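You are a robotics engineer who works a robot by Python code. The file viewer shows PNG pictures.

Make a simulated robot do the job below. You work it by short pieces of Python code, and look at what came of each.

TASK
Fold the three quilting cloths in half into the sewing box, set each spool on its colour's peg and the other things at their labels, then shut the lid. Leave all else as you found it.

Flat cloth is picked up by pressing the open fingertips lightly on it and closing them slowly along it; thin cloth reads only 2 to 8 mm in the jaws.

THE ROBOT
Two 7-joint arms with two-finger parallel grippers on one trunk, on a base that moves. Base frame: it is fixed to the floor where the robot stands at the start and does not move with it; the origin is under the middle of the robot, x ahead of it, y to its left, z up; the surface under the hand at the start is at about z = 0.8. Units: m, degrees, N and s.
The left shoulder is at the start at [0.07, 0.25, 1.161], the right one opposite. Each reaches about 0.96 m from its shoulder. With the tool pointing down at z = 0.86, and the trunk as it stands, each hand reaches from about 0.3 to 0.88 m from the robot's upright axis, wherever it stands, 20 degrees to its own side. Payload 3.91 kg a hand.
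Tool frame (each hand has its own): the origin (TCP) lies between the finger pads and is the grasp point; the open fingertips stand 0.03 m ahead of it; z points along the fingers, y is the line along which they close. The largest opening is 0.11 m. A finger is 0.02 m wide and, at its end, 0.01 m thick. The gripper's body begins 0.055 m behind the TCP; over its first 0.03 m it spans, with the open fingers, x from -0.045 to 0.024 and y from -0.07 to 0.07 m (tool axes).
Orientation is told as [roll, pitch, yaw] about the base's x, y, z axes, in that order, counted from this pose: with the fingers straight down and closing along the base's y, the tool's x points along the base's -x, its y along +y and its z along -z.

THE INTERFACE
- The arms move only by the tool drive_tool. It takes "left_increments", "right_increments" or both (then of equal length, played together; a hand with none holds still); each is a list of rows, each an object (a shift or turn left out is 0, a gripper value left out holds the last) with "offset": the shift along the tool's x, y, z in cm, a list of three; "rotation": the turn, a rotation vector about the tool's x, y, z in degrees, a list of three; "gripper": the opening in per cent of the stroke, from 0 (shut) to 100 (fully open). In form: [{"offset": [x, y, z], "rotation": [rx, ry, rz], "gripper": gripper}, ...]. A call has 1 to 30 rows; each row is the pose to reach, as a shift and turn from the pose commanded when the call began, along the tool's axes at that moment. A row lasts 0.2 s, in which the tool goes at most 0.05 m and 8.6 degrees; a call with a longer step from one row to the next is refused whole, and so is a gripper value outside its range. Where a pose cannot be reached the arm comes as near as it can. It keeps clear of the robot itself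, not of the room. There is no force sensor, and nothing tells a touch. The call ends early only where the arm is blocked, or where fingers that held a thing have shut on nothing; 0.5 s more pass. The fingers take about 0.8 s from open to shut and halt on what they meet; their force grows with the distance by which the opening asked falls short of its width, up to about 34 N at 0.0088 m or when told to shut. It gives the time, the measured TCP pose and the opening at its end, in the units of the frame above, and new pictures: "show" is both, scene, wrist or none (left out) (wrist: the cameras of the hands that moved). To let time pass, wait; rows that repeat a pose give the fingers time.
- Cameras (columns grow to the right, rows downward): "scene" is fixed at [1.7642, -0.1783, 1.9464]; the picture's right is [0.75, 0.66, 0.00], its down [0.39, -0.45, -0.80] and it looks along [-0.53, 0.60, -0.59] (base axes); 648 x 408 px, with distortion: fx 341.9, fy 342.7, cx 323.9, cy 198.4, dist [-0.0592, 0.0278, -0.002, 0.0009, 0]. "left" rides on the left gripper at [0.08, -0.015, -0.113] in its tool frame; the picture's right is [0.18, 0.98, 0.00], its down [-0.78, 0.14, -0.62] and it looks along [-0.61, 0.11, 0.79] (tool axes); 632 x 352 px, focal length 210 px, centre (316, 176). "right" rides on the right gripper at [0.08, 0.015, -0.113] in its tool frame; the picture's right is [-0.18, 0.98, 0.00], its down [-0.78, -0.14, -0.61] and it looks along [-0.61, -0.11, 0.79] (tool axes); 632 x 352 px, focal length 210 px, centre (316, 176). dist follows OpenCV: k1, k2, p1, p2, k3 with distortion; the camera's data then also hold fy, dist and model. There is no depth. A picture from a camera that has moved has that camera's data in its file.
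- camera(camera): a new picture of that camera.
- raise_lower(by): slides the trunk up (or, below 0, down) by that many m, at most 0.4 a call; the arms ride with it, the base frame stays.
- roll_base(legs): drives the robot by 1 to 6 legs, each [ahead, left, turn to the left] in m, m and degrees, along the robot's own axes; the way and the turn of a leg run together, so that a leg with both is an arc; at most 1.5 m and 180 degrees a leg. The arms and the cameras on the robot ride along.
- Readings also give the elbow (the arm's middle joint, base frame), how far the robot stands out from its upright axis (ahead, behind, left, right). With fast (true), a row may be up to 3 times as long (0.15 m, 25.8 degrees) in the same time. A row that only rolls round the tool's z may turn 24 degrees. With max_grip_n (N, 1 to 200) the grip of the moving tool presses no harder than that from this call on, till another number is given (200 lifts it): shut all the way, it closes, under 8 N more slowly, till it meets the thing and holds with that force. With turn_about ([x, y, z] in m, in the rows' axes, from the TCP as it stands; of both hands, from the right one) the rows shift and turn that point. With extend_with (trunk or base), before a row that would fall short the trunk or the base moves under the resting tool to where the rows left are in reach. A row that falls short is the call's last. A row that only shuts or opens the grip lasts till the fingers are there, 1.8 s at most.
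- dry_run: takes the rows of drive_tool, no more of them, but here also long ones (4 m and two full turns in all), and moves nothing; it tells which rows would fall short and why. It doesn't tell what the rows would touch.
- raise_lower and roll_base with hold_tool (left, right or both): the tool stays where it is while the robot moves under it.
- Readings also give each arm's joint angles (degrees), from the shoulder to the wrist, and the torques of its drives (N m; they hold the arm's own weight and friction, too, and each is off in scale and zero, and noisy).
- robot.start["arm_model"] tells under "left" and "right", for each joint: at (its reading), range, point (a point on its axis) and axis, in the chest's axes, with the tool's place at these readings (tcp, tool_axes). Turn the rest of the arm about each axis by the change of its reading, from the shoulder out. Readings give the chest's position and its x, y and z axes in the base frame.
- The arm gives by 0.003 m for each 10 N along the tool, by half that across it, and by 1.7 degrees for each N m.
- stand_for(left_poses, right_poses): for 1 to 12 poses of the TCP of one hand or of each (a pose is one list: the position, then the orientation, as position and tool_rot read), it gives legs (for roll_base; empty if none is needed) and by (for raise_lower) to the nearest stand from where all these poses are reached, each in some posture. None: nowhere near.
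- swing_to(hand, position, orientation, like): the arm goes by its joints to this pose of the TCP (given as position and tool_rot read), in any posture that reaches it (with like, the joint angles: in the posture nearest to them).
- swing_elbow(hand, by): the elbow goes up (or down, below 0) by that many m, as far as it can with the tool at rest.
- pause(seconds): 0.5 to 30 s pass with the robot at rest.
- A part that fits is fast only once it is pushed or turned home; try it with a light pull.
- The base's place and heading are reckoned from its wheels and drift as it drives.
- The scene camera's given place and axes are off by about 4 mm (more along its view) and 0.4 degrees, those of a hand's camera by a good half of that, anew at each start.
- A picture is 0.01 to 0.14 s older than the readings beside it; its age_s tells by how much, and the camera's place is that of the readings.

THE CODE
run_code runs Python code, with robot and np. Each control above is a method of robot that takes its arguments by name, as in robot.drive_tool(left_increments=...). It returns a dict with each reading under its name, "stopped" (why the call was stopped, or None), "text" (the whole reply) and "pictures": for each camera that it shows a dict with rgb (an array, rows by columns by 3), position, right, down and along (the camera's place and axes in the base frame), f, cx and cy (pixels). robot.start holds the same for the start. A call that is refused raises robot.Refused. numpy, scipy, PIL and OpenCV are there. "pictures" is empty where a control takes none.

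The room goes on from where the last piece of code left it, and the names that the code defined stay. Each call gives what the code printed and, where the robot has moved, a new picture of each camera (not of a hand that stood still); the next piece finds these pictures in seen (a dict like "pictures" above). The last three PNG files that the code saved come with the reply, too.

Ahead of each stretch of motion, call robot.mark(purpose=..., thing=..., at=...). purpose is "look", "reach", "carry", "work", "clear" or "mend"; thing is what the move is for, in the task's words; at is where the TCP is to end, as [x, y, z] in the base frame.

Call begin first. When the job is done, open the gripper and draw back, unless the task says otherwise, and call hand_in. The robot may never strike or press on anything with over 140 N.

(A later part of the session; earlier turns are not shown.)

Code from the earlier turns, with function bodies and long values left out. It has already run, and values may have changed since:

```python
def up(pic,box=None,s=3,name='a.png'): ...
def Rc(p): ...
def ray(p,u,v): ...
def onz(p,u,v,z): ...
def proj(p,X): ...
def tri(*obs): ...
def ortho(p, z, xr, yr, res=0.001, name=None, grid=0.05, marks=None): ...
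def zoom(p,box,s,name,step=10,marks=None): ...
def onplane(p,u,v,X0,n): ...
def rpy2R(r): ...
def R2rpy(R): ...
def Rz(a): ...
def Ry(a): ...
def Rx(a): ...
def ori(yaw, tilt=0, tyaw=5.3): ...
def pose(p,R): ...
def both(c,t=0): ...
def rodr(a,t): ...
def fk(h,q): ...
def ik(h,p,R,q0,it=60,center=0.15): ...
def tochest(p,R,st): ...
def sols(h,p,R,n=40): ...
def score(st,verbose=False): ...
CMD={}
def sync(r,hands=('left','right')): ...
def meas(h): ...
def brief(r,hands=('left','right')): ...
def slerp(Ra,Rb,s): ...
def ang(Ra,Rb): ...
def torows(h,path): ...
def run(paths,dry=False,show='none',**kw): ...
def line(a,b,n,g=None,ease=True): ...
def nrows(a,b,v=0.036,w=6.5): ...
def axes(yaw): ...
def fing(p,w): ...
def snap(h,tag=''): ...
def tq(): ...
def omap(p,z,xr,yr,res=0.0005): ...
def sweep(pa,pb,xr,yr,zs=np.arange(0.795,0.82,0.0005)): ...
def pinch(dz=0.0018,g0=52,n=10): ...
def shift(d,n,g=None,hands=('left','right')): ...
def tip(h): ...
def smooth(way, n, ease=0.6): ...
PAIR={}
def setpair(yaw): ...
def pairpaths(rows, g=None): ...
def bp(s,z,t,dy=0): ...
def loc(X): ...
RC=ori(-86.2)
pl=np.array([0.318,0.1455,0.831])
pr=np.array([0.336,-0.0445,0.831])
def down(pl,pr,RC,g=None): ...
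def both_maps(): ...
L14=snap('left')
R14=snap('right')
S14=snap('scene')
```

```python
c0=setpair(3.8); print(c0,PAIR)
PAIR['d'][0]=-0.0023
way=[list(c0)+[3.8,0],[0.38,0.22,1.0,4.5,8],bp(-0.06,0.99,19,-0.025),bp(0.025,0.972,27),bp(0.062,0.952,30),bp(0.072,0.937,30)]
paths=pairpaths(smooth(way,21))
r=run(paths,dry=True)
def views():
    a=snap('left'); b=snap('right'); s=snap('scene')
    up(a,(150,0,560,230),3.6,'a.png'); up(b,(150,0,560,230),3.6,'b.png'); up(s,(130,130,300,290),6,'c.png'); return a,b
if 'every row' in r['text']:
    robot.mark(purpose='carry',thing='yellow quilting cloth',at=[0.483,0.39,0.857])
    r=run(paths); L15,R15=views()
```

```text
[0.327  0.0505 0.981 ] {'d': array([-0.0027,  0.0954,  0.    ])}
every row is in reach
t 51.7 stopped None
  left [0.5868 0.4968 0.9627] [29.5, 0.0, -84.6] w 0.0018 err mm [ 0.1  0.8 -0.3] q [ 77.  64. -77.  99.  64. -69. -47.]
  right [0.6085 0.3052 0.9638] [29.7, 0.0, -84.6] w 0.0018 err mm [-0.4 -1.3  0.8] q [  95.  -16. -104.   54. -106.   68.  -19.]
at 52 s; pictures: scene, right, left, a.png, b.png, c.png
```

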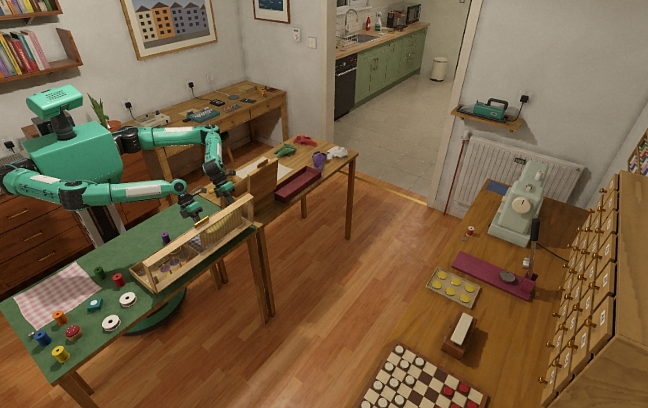

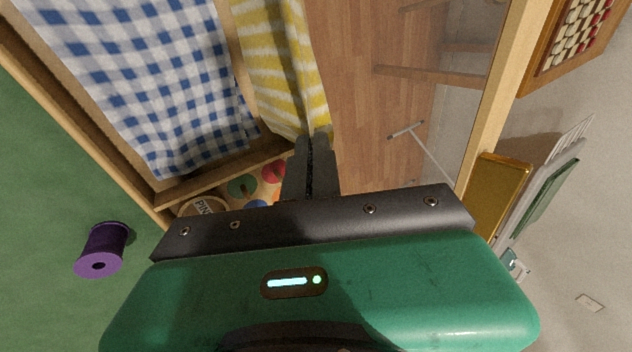

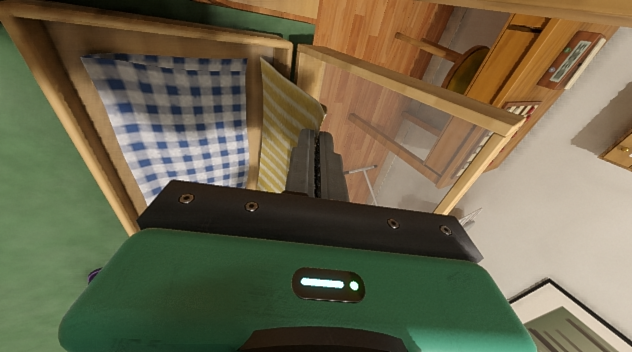

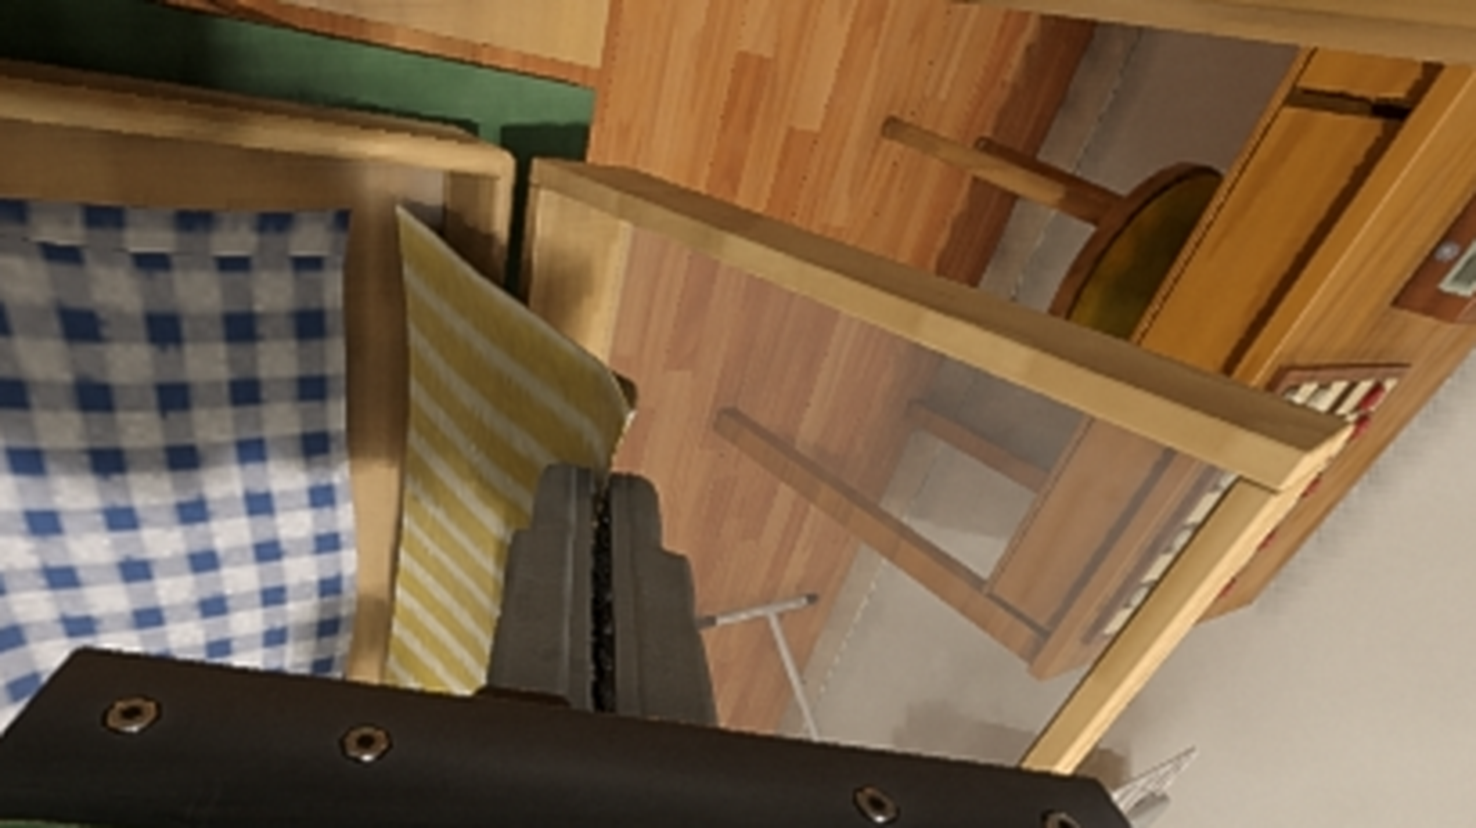

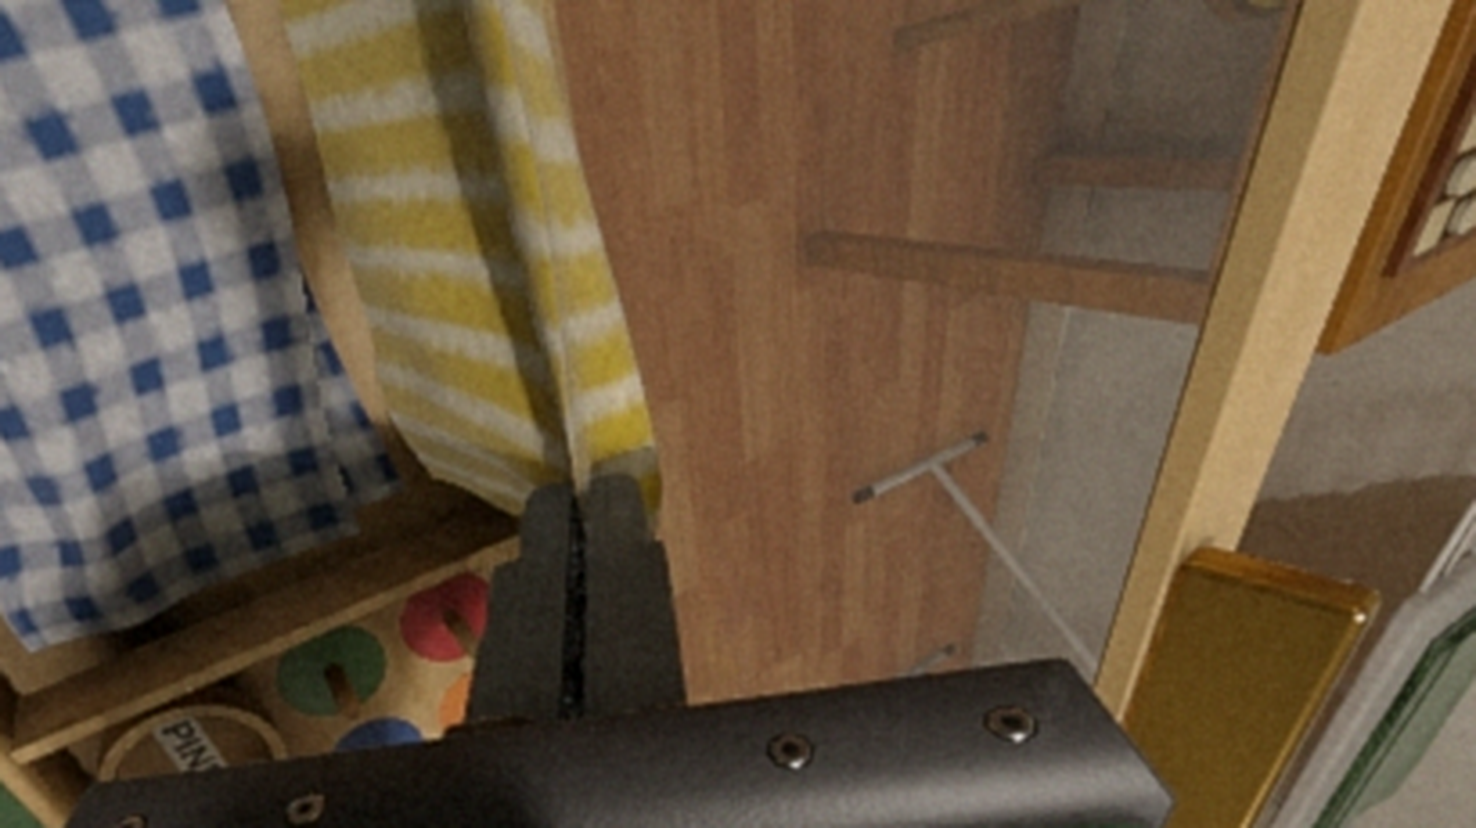

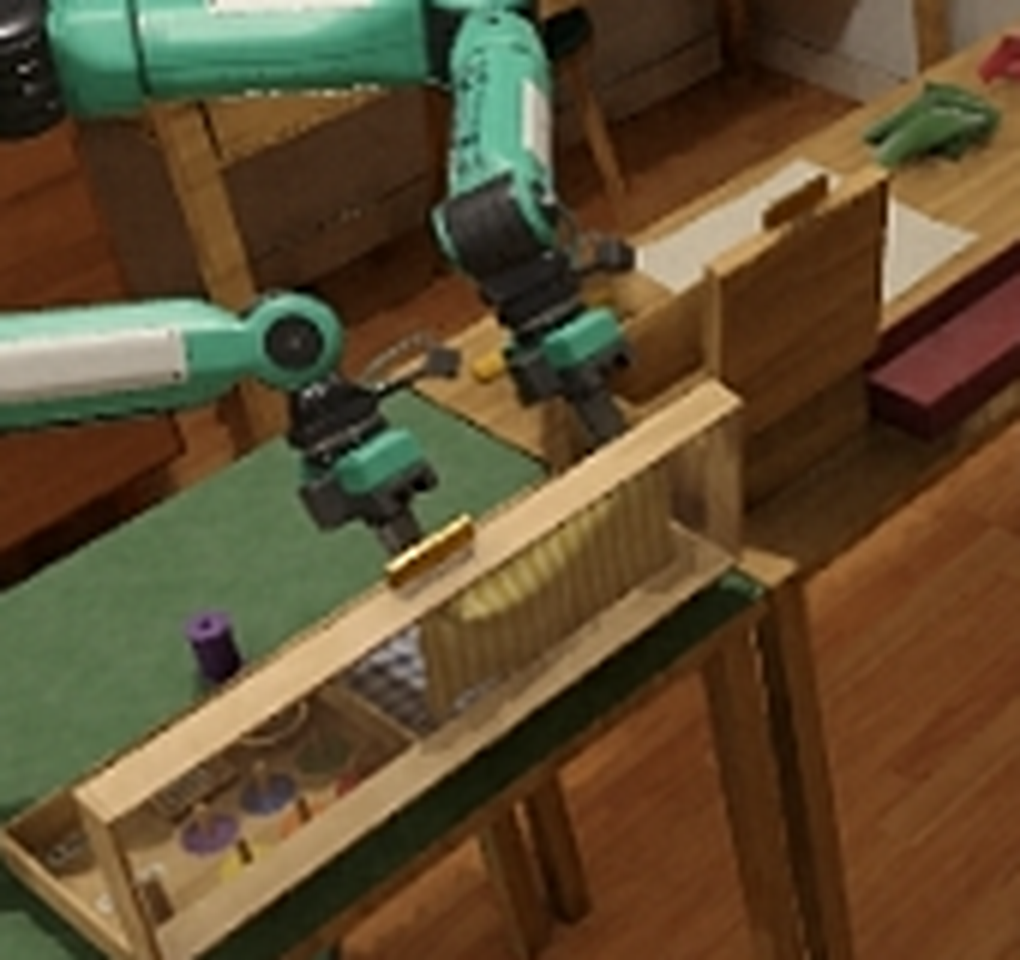

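```python
robot.mark(purpose='work',thing='yellow quilting cloth',at=[0.486,0.39,0.857])
way=[bp(0.072,0.937,30),bp(0.066,0.926,30),bp(0.048,0.914,29),bp(0.008,0.875,25),bp(-0.033,0.840,19),bp(-0.047,0.828,16)]
r=run(pairpaths(smooth(way,18,0.4))); L16,R16=views()
```

```text
t 56.0 stopped None
  left [0.4746 0.4857 0.8568] [15.9, -0.1, -84.5] w 0.0018 err mm [-0.3  0.  -0. ] q [ 69.  70. -82. 109.  67. -70. -41.]
  right [0.496  0.2948 0.8578] [16.2, -0.2, -84.6] w 0.0018 err mm [-1.1 -1.3  1. ] q [  88.  -13. -106.   68. -103.   71.   -9.]
at 56 s; pictures: scene, right, left, a.png, b.png, c.png
```

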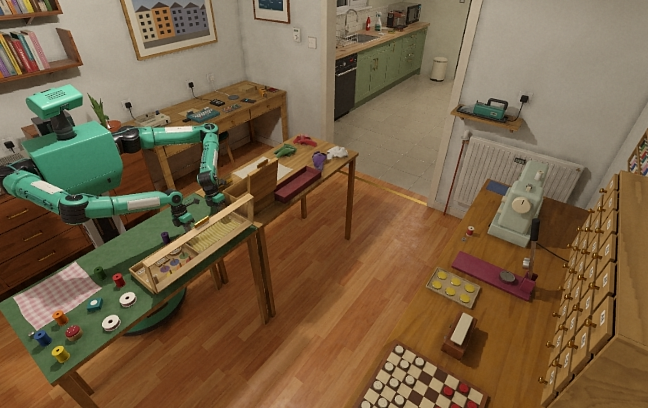

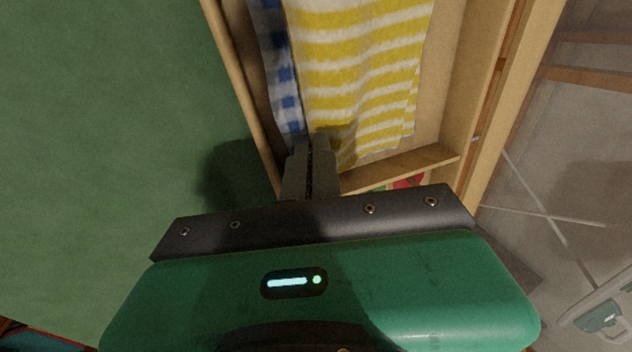

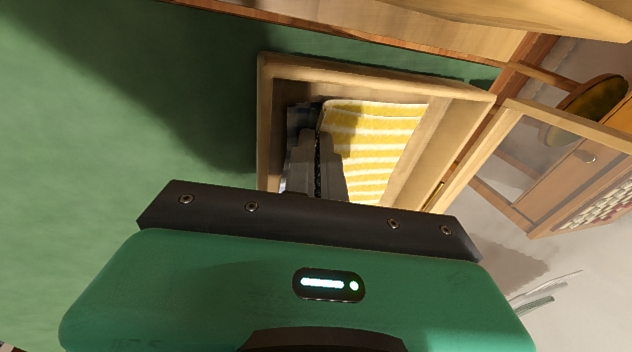

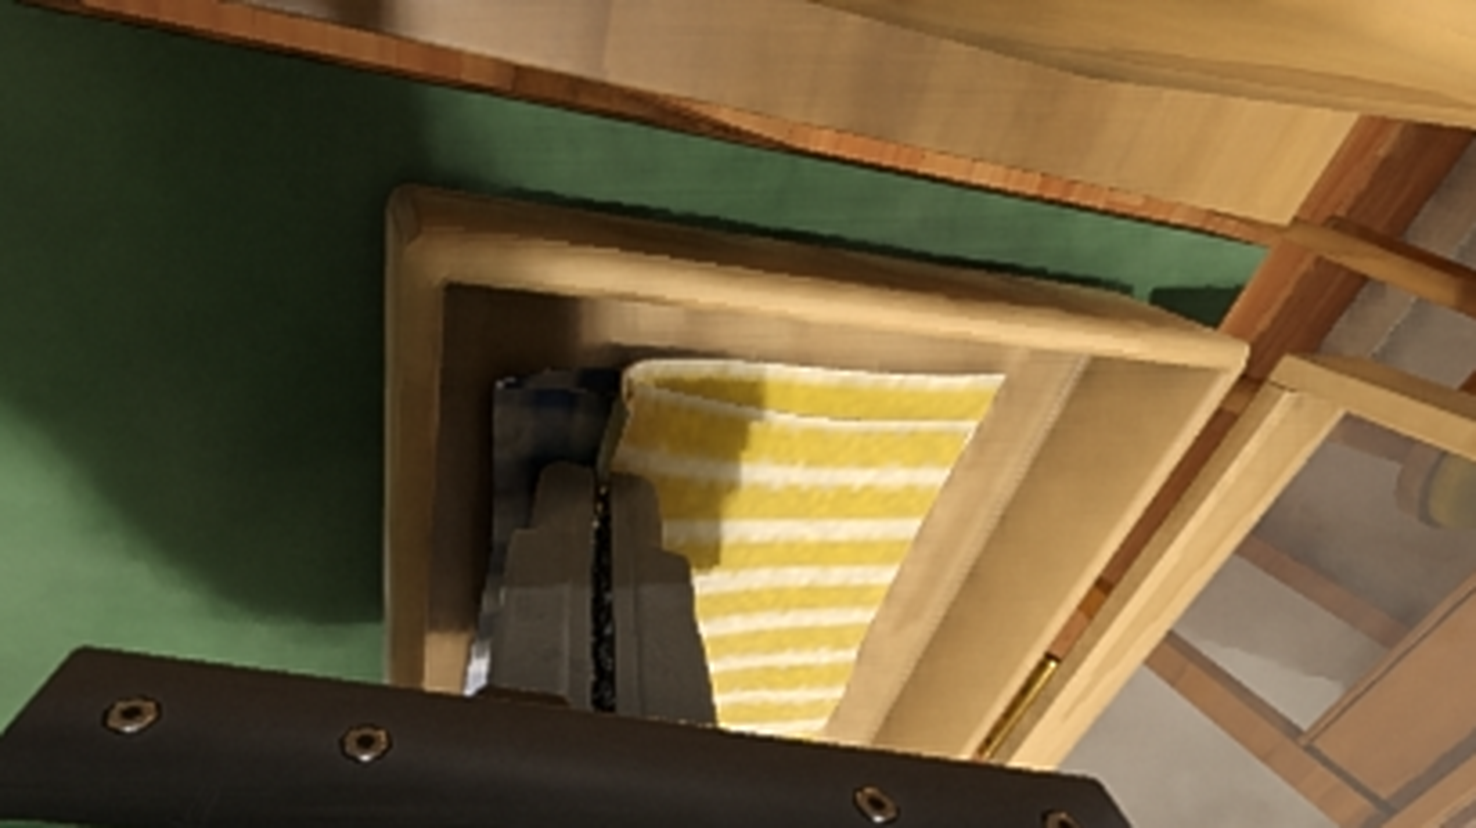

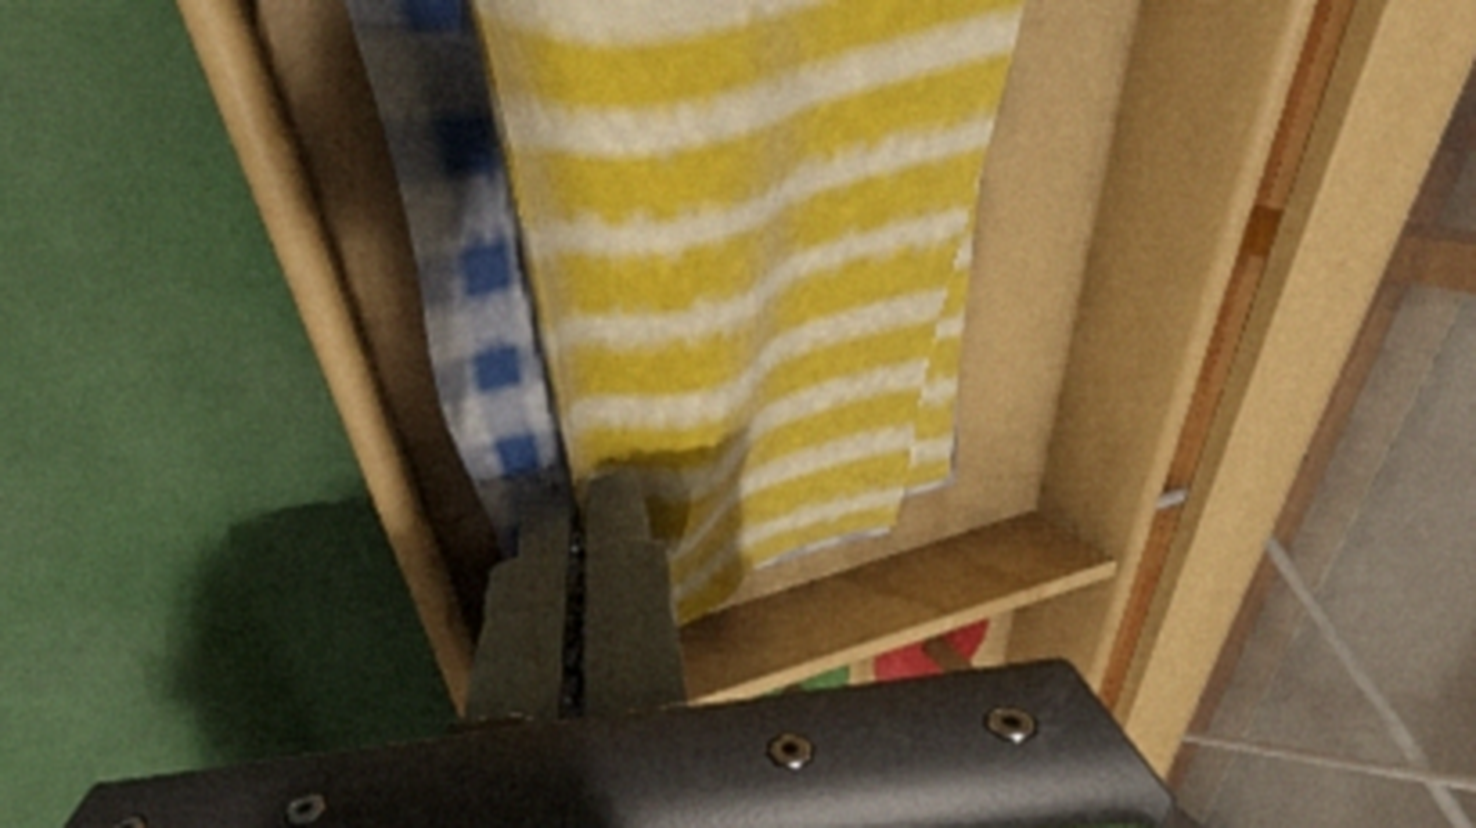

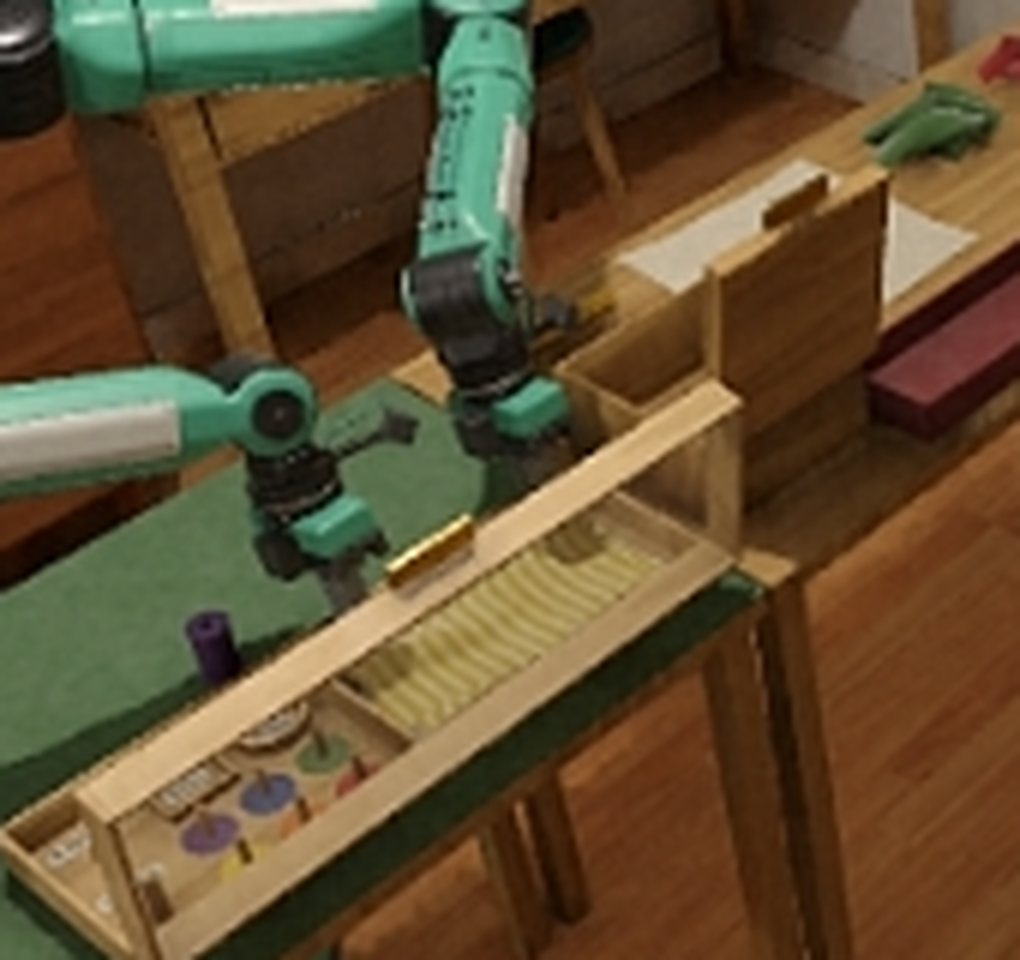

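```python
robot.mark(purpose='clear',thing='yellow quilting cloth',at=[0.44,0.385,0.96])
def release(s0,z0):
    rows=[bp(s0,z0,16),bp(s0,z0,16),bp(s0-0.002,z0+0.006,17),bp(s0-0.006,z0+0.014,17),bp(s0-0.012,z0+0.025,17),bp(s0-0.02,z0+0.042,15),bp(-0.075,0.893,10),bp(-0.083,0.917,5),bp(-0.09,0.935,0)]
    r=run(pairpaths(rows,[15,15,15,15,15,15,25,35,42]))
    a=snap('left'); b=snap('right')
    ortho(a,0.814,(0.40,0.68),(0.22,0.58),0.0004,'a.png',grid=0.02); ortho(b,0.814,(0.40,0.68),(0.12,0.48),0.0004,'b.png',grid=0.02); up(snap('scene'),(130,130,300,290),6,'c.png'); return a,b
L17,R17=release(-0.047,0.827)
```

```text
t 59.5 stopped None
  left [0.4403 0.4829 0.964 ] [-0.3, -0.3, -84.5] w 0.046 err mm [ 0.   0.4 -1. ] q [ 78.  70. -76. 109.  87. -94. -46.]
  right [0.4616 0.2913 0.9662] [0.1, 0.2, -84.5] w 0.0462 err mm [-0.9 -1.6  1.2] q [ 93. -12. -95.  68. -85.  86. -16.]
at 60 s; pictures: scene, right, left, a.png, b.png, c.png
```

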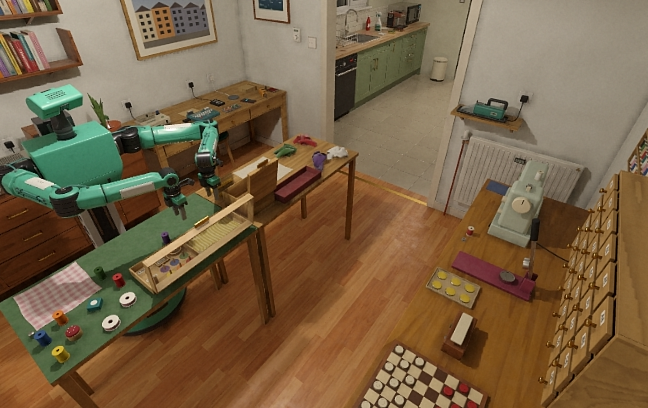

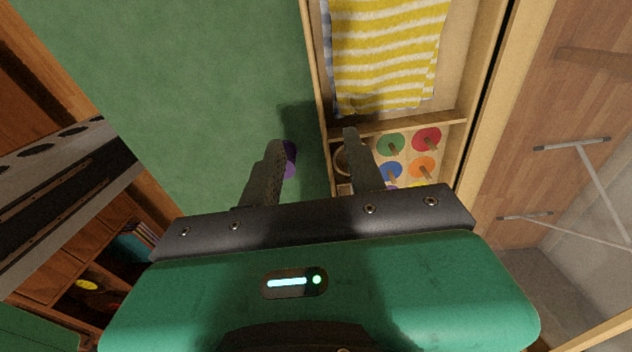

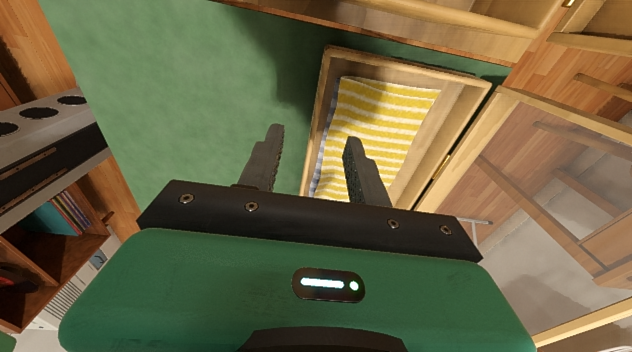

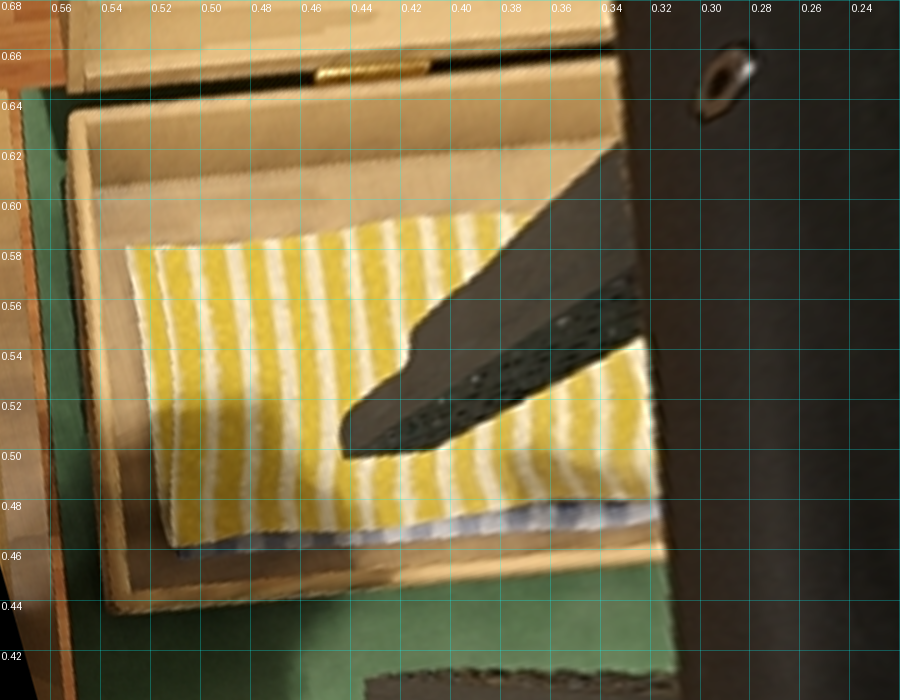

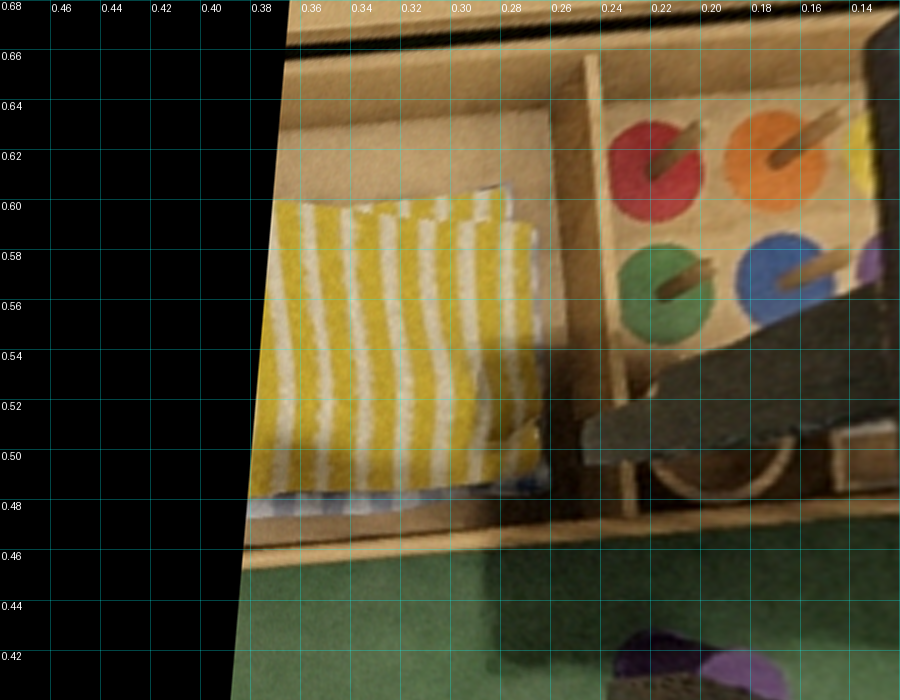

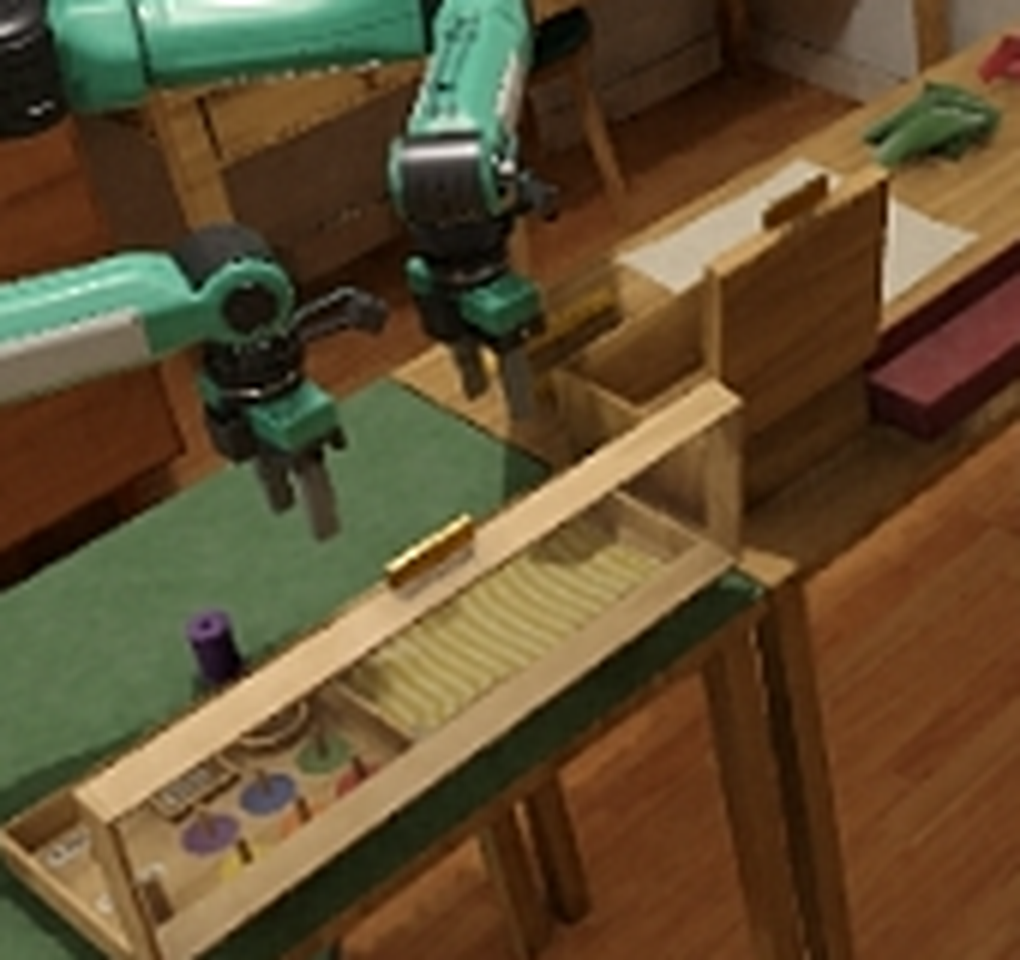

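```python
robot.mark(purpose='reach',thing='pink quilting cloth',at=[0.351,-0.256,0.831])
c0=setpair(5.3)
way=[list(c0)+[5.3,0],[0.40,0.2,0.94,5,0],[0.365,-0.1,0.925,4.5,0],[0.351,-0.256,0.895,4,0]]
paths=pairpaths(smooth(way,20,0.5),45)
r=run(paths,dry=True)
if 'every row' in r['text']:
    r=run(paths)
    L18=snap('left'); R18=snap('right')
    ortho(L18,0.801,(0.17,0.53),(-0.35,-0.03),0.0004,'a.png',grid=0.02,marks=[meas('left')[0]]); ortho(R18,0.801,(0.17,0.53),(-0.52,-0.2),0.0004,'b.png',grid=0.02,marks=[meas('right')[0]])
```

```text
every row is in reach
t 64.7 stopped None
  left [ 0.343  -0.1616  0.9262] [-0.2, -0.2, -86.0] w 0.0492 err mm [ 0.9 -0.6  1.2] q [ 80. -14. -87.  82.  80. -94.  10.]
  right [ 0.3582 -0.3525  0.925 ] [0.3, 0.1, -86.1] w 0.0492 err mm [-1.7 -1.5  0. ] q [  96.   82. -104.  121.  -94.   82.  -55.]
at 65 s; pictures: scene, right, left, a.png, b.png
```

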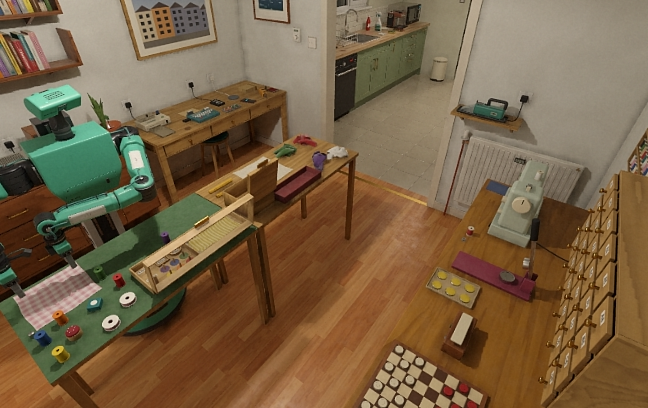

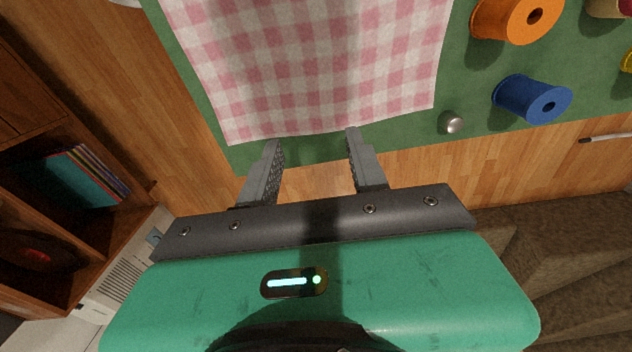

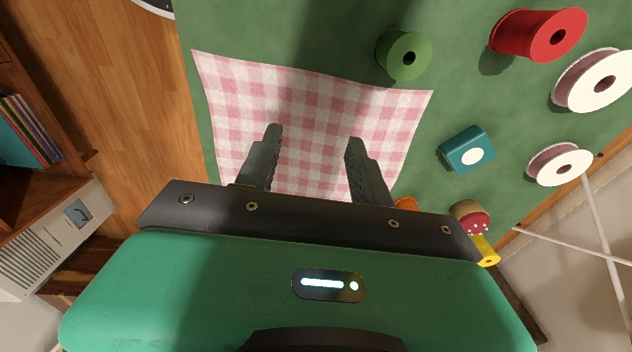

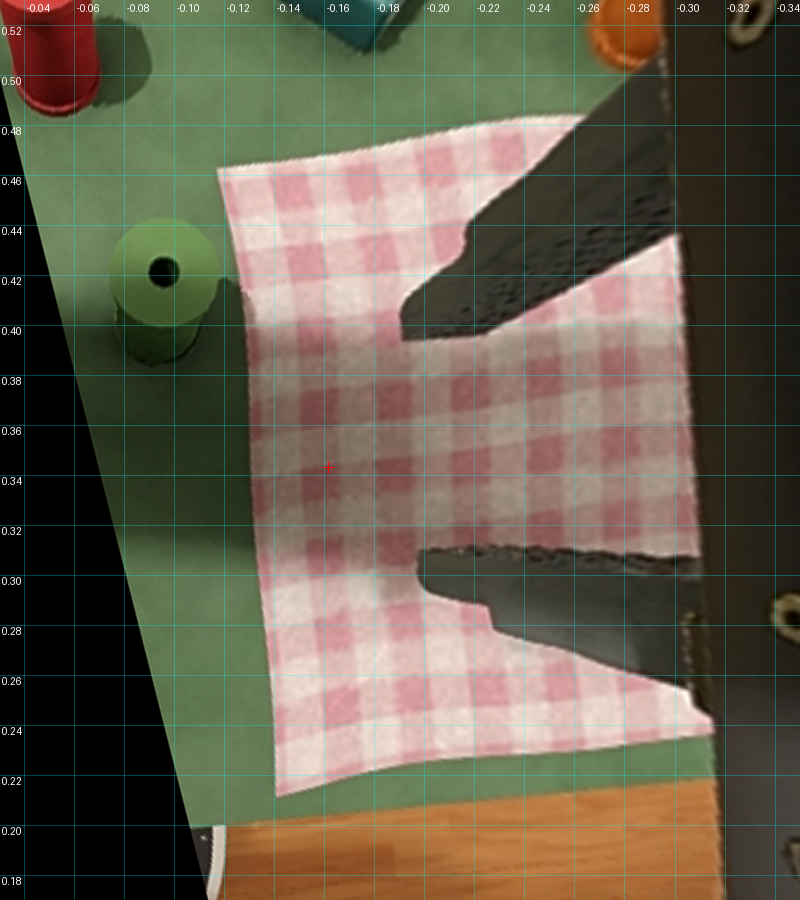

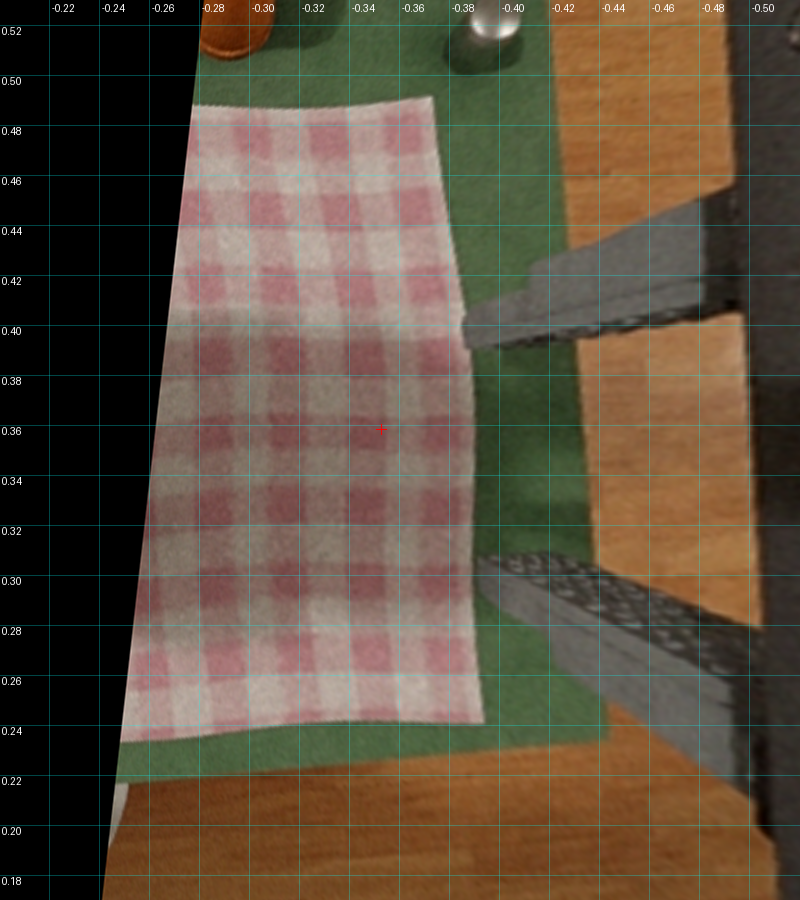

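```python
RC=ori(-84.7)
L19,R19=down(np.array([0.343,-0.1645,0.831]),np.array([0.364,-0.3535,0.831]),RC)
```

```text
t 66.8 stopped None
  left [ 0.3432 -0.1649  0.8326] [-0.2, -0.1, -84.9] w 0.0492 err mm [ 0.2 -0.4  1.6] q [ 73. -15. -94.  78.  74. -87.   9.]
  right [ 0.3628 -0.3547  0.8329] [0.2, 0.1, -84.7] w 0.049 err mm [-1.2 -1.2  1.9] q [  86.   78. -108.  116. -101.   71.  -56.]
  tq left [28.99, -4.72, 12.33, 2.25, -0.01, -0.13, 0.02]
  tq right [9.07, 0.97, 3.35, 2.99, 0.01, 0.19, -0.07]
at 67 s; pictures: scene, right, left, a.png, b.png
```

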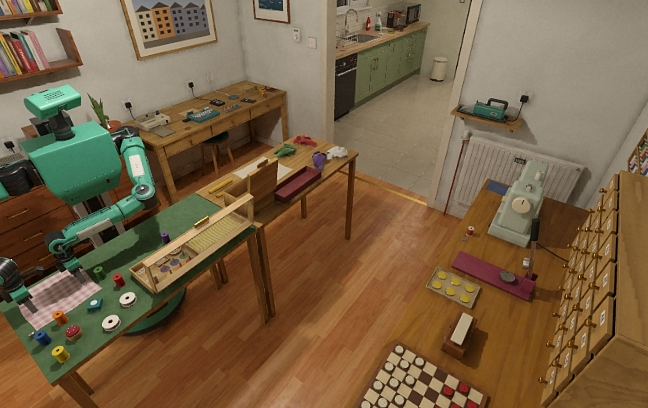

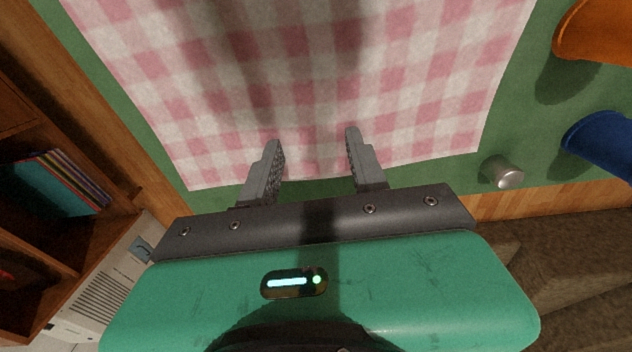

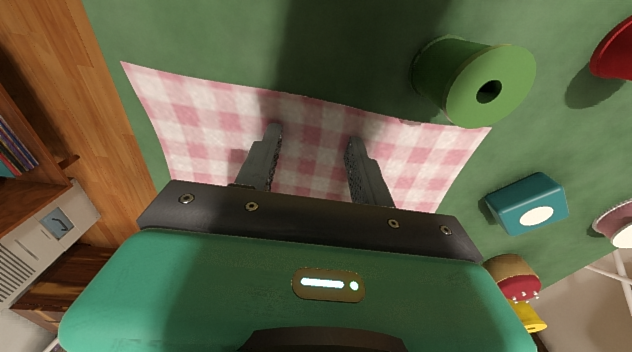

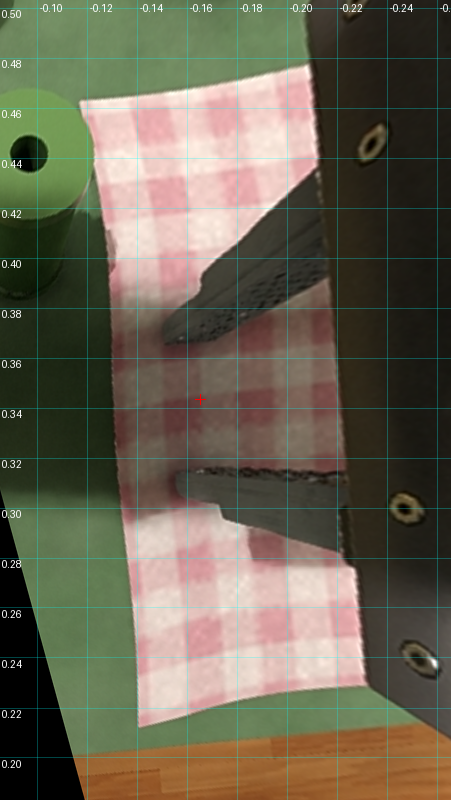

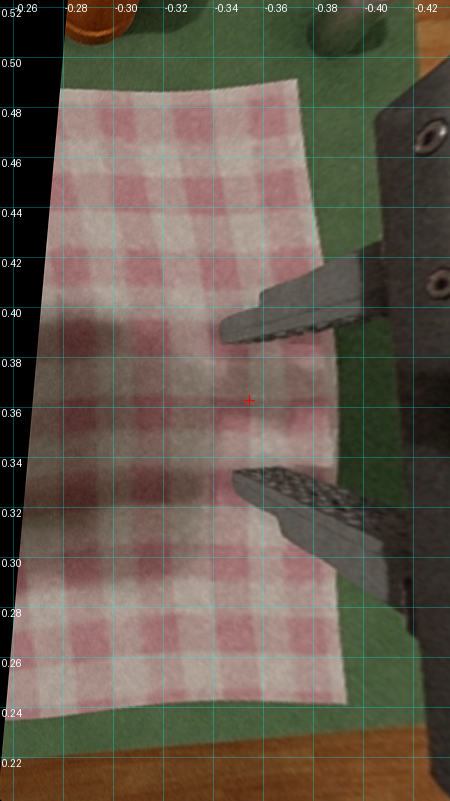

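```python
robot.mark(purpose='work',thing='pink quilting cloth',at=[0.353,-0.259,1.01])
r=pinch(dz=0.0,g0=45,n=10)
L20,R20=both_maps()
if min(r['left_gripper_width'],r['right_gripper_width'])>0.001:
    r=run(shift([0,0,0.18],11))
    L21=snap('left'); R21=snap('right'); up(snap('scene'),(0,190,130,320),8,'c.png')
```

```text
t 80.3 stopped None
  left [ 0.3433 -0.1649  0.8328] [-0.3, 0.0, -84.4] w 0.0 err mm [ 0.3 -0.4  1.8] q [ 73. -15. -93.  78.  74. -87.   9.]
  right [ 0.3635 -0.3546  0.8328] [0.4, 0.0, -84.8] w 0.0018 err mm [-0.5 -1.1  1.8] q [  86.   78. -107.  116. -101.   71.  -56.]
at 80 s; pictures: scene, right, left, a.png, b.png
```

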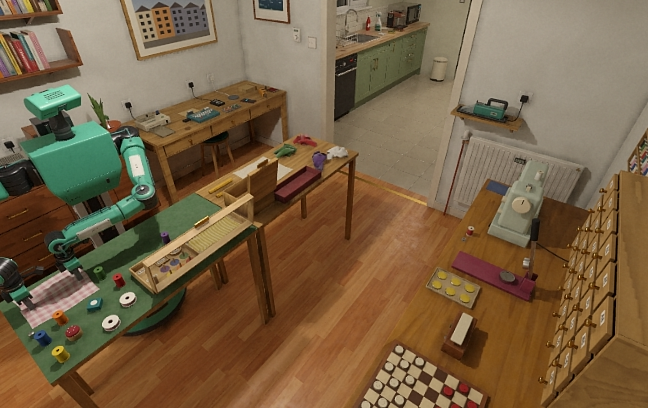

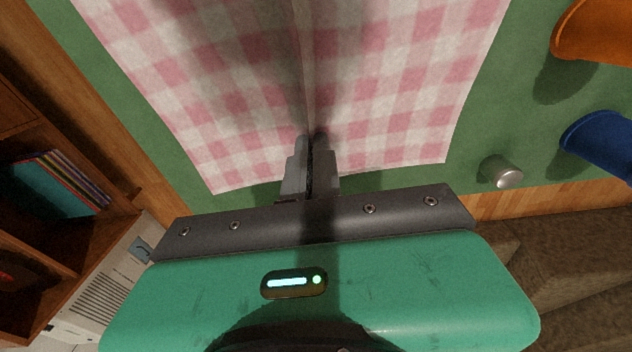

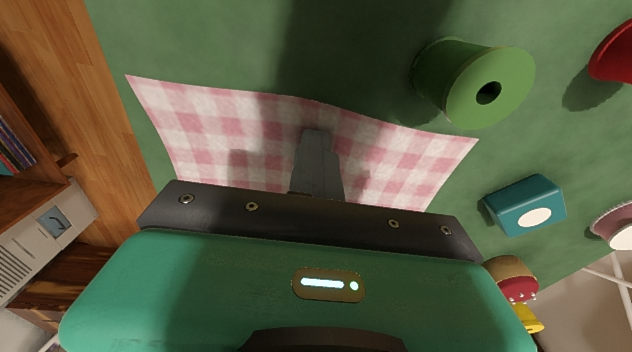

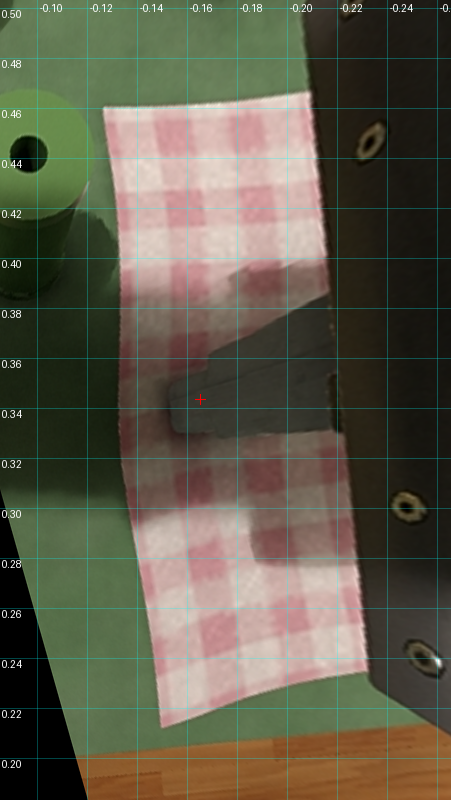

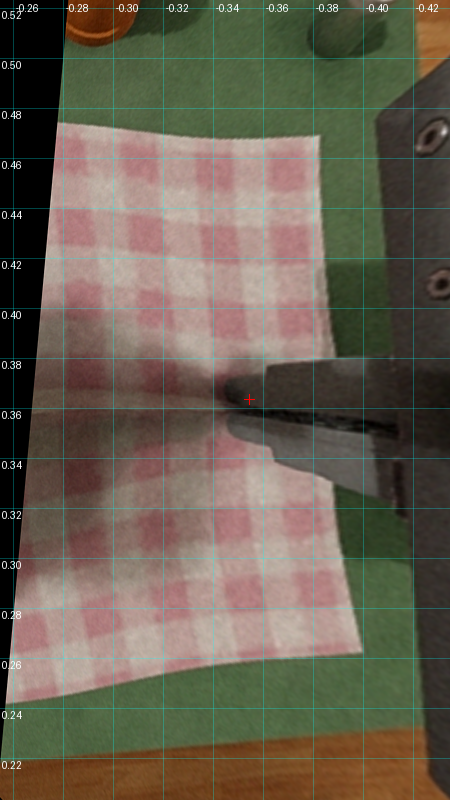

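```python
robot.mark(purpose='mend',thing='pink quilting cloth',at=[0.3425,-0.167,0.83])
p,R=CMD['left']; t=np.array([0.3425,-0.167,0.8298])
path=[(p+[0,0,0.008],R,0),(p+[0,0,0.016],R,0),(t+[0,0,0.018],R,25),(t+[0,0,0.018],R,52),(t+[0,0,0.016],R,52),(t+[0,0,0.010],R,52),(t+[0,0,0.004],R,52),(t,R,52),(t,R,52)]
r=run({'left':path}); tq()
L22=snap('left'); c=meas('left')[0]; ortho(L22,0.801,(c[0]-0.16,c[0]+0.16),(c[1]-0.1,c[1]+0.08),0.0004,'a.png',grid=0.02,marks=[c])
```

```text
t 82.6 stopped None
  left [ 0.3433 -0.1673  0.8322] [-0.1, -0.2, -84.4] w 0.0572 err mm [ 0.8 -0.3  2.4] q [ 73. -15. -94.  77.  74. -87.   9.]
  tq left [28.13, -4.51, 11.53, 2.07, 0.03, -0.04, 0.01]
  tq right [7.87, 0.47, 2.21, 3.09, 0.47, 0.63, -0.06]
at 83 s; pictures: scene, left, a.png
```

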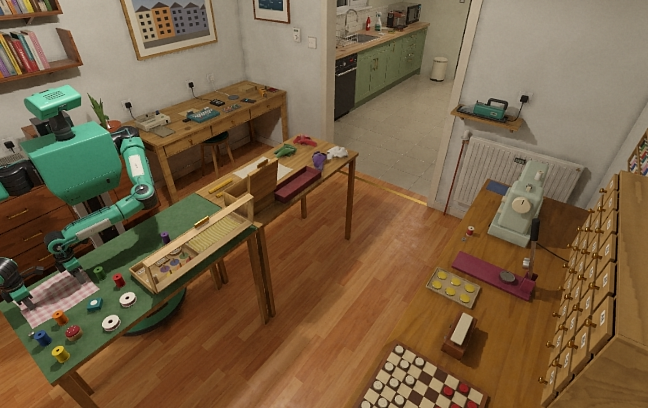

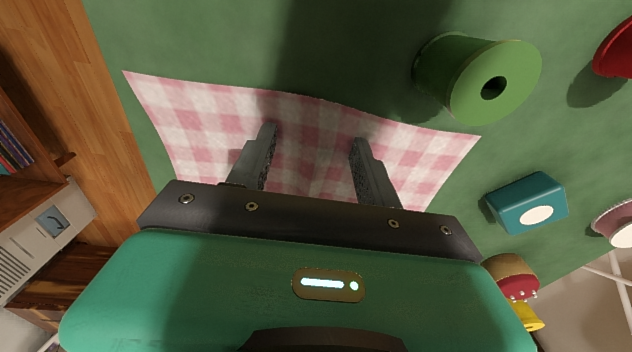

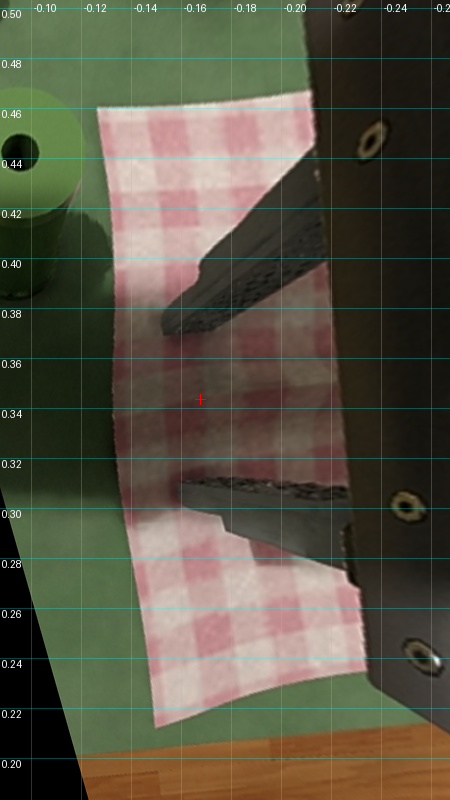

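```python
p,R=CMD['left']
r=run({'left':[(p,R,52*(1-i/12)) for i in range(1,13)]+[(p,R,0)]})
L23,R23=both_maps()
```

```text
t 85.8 stopped None
  left [ 0.3428 -0.1684  0.8337] [-0.2, -0.1, -84.7] w 0.007 err mm [ 0.3 -1.4  3.9] q [ 73. -15. -94.  77.  74. -87.   9.]
at 86 s; pictures: scene, left, a.png, b.png
```

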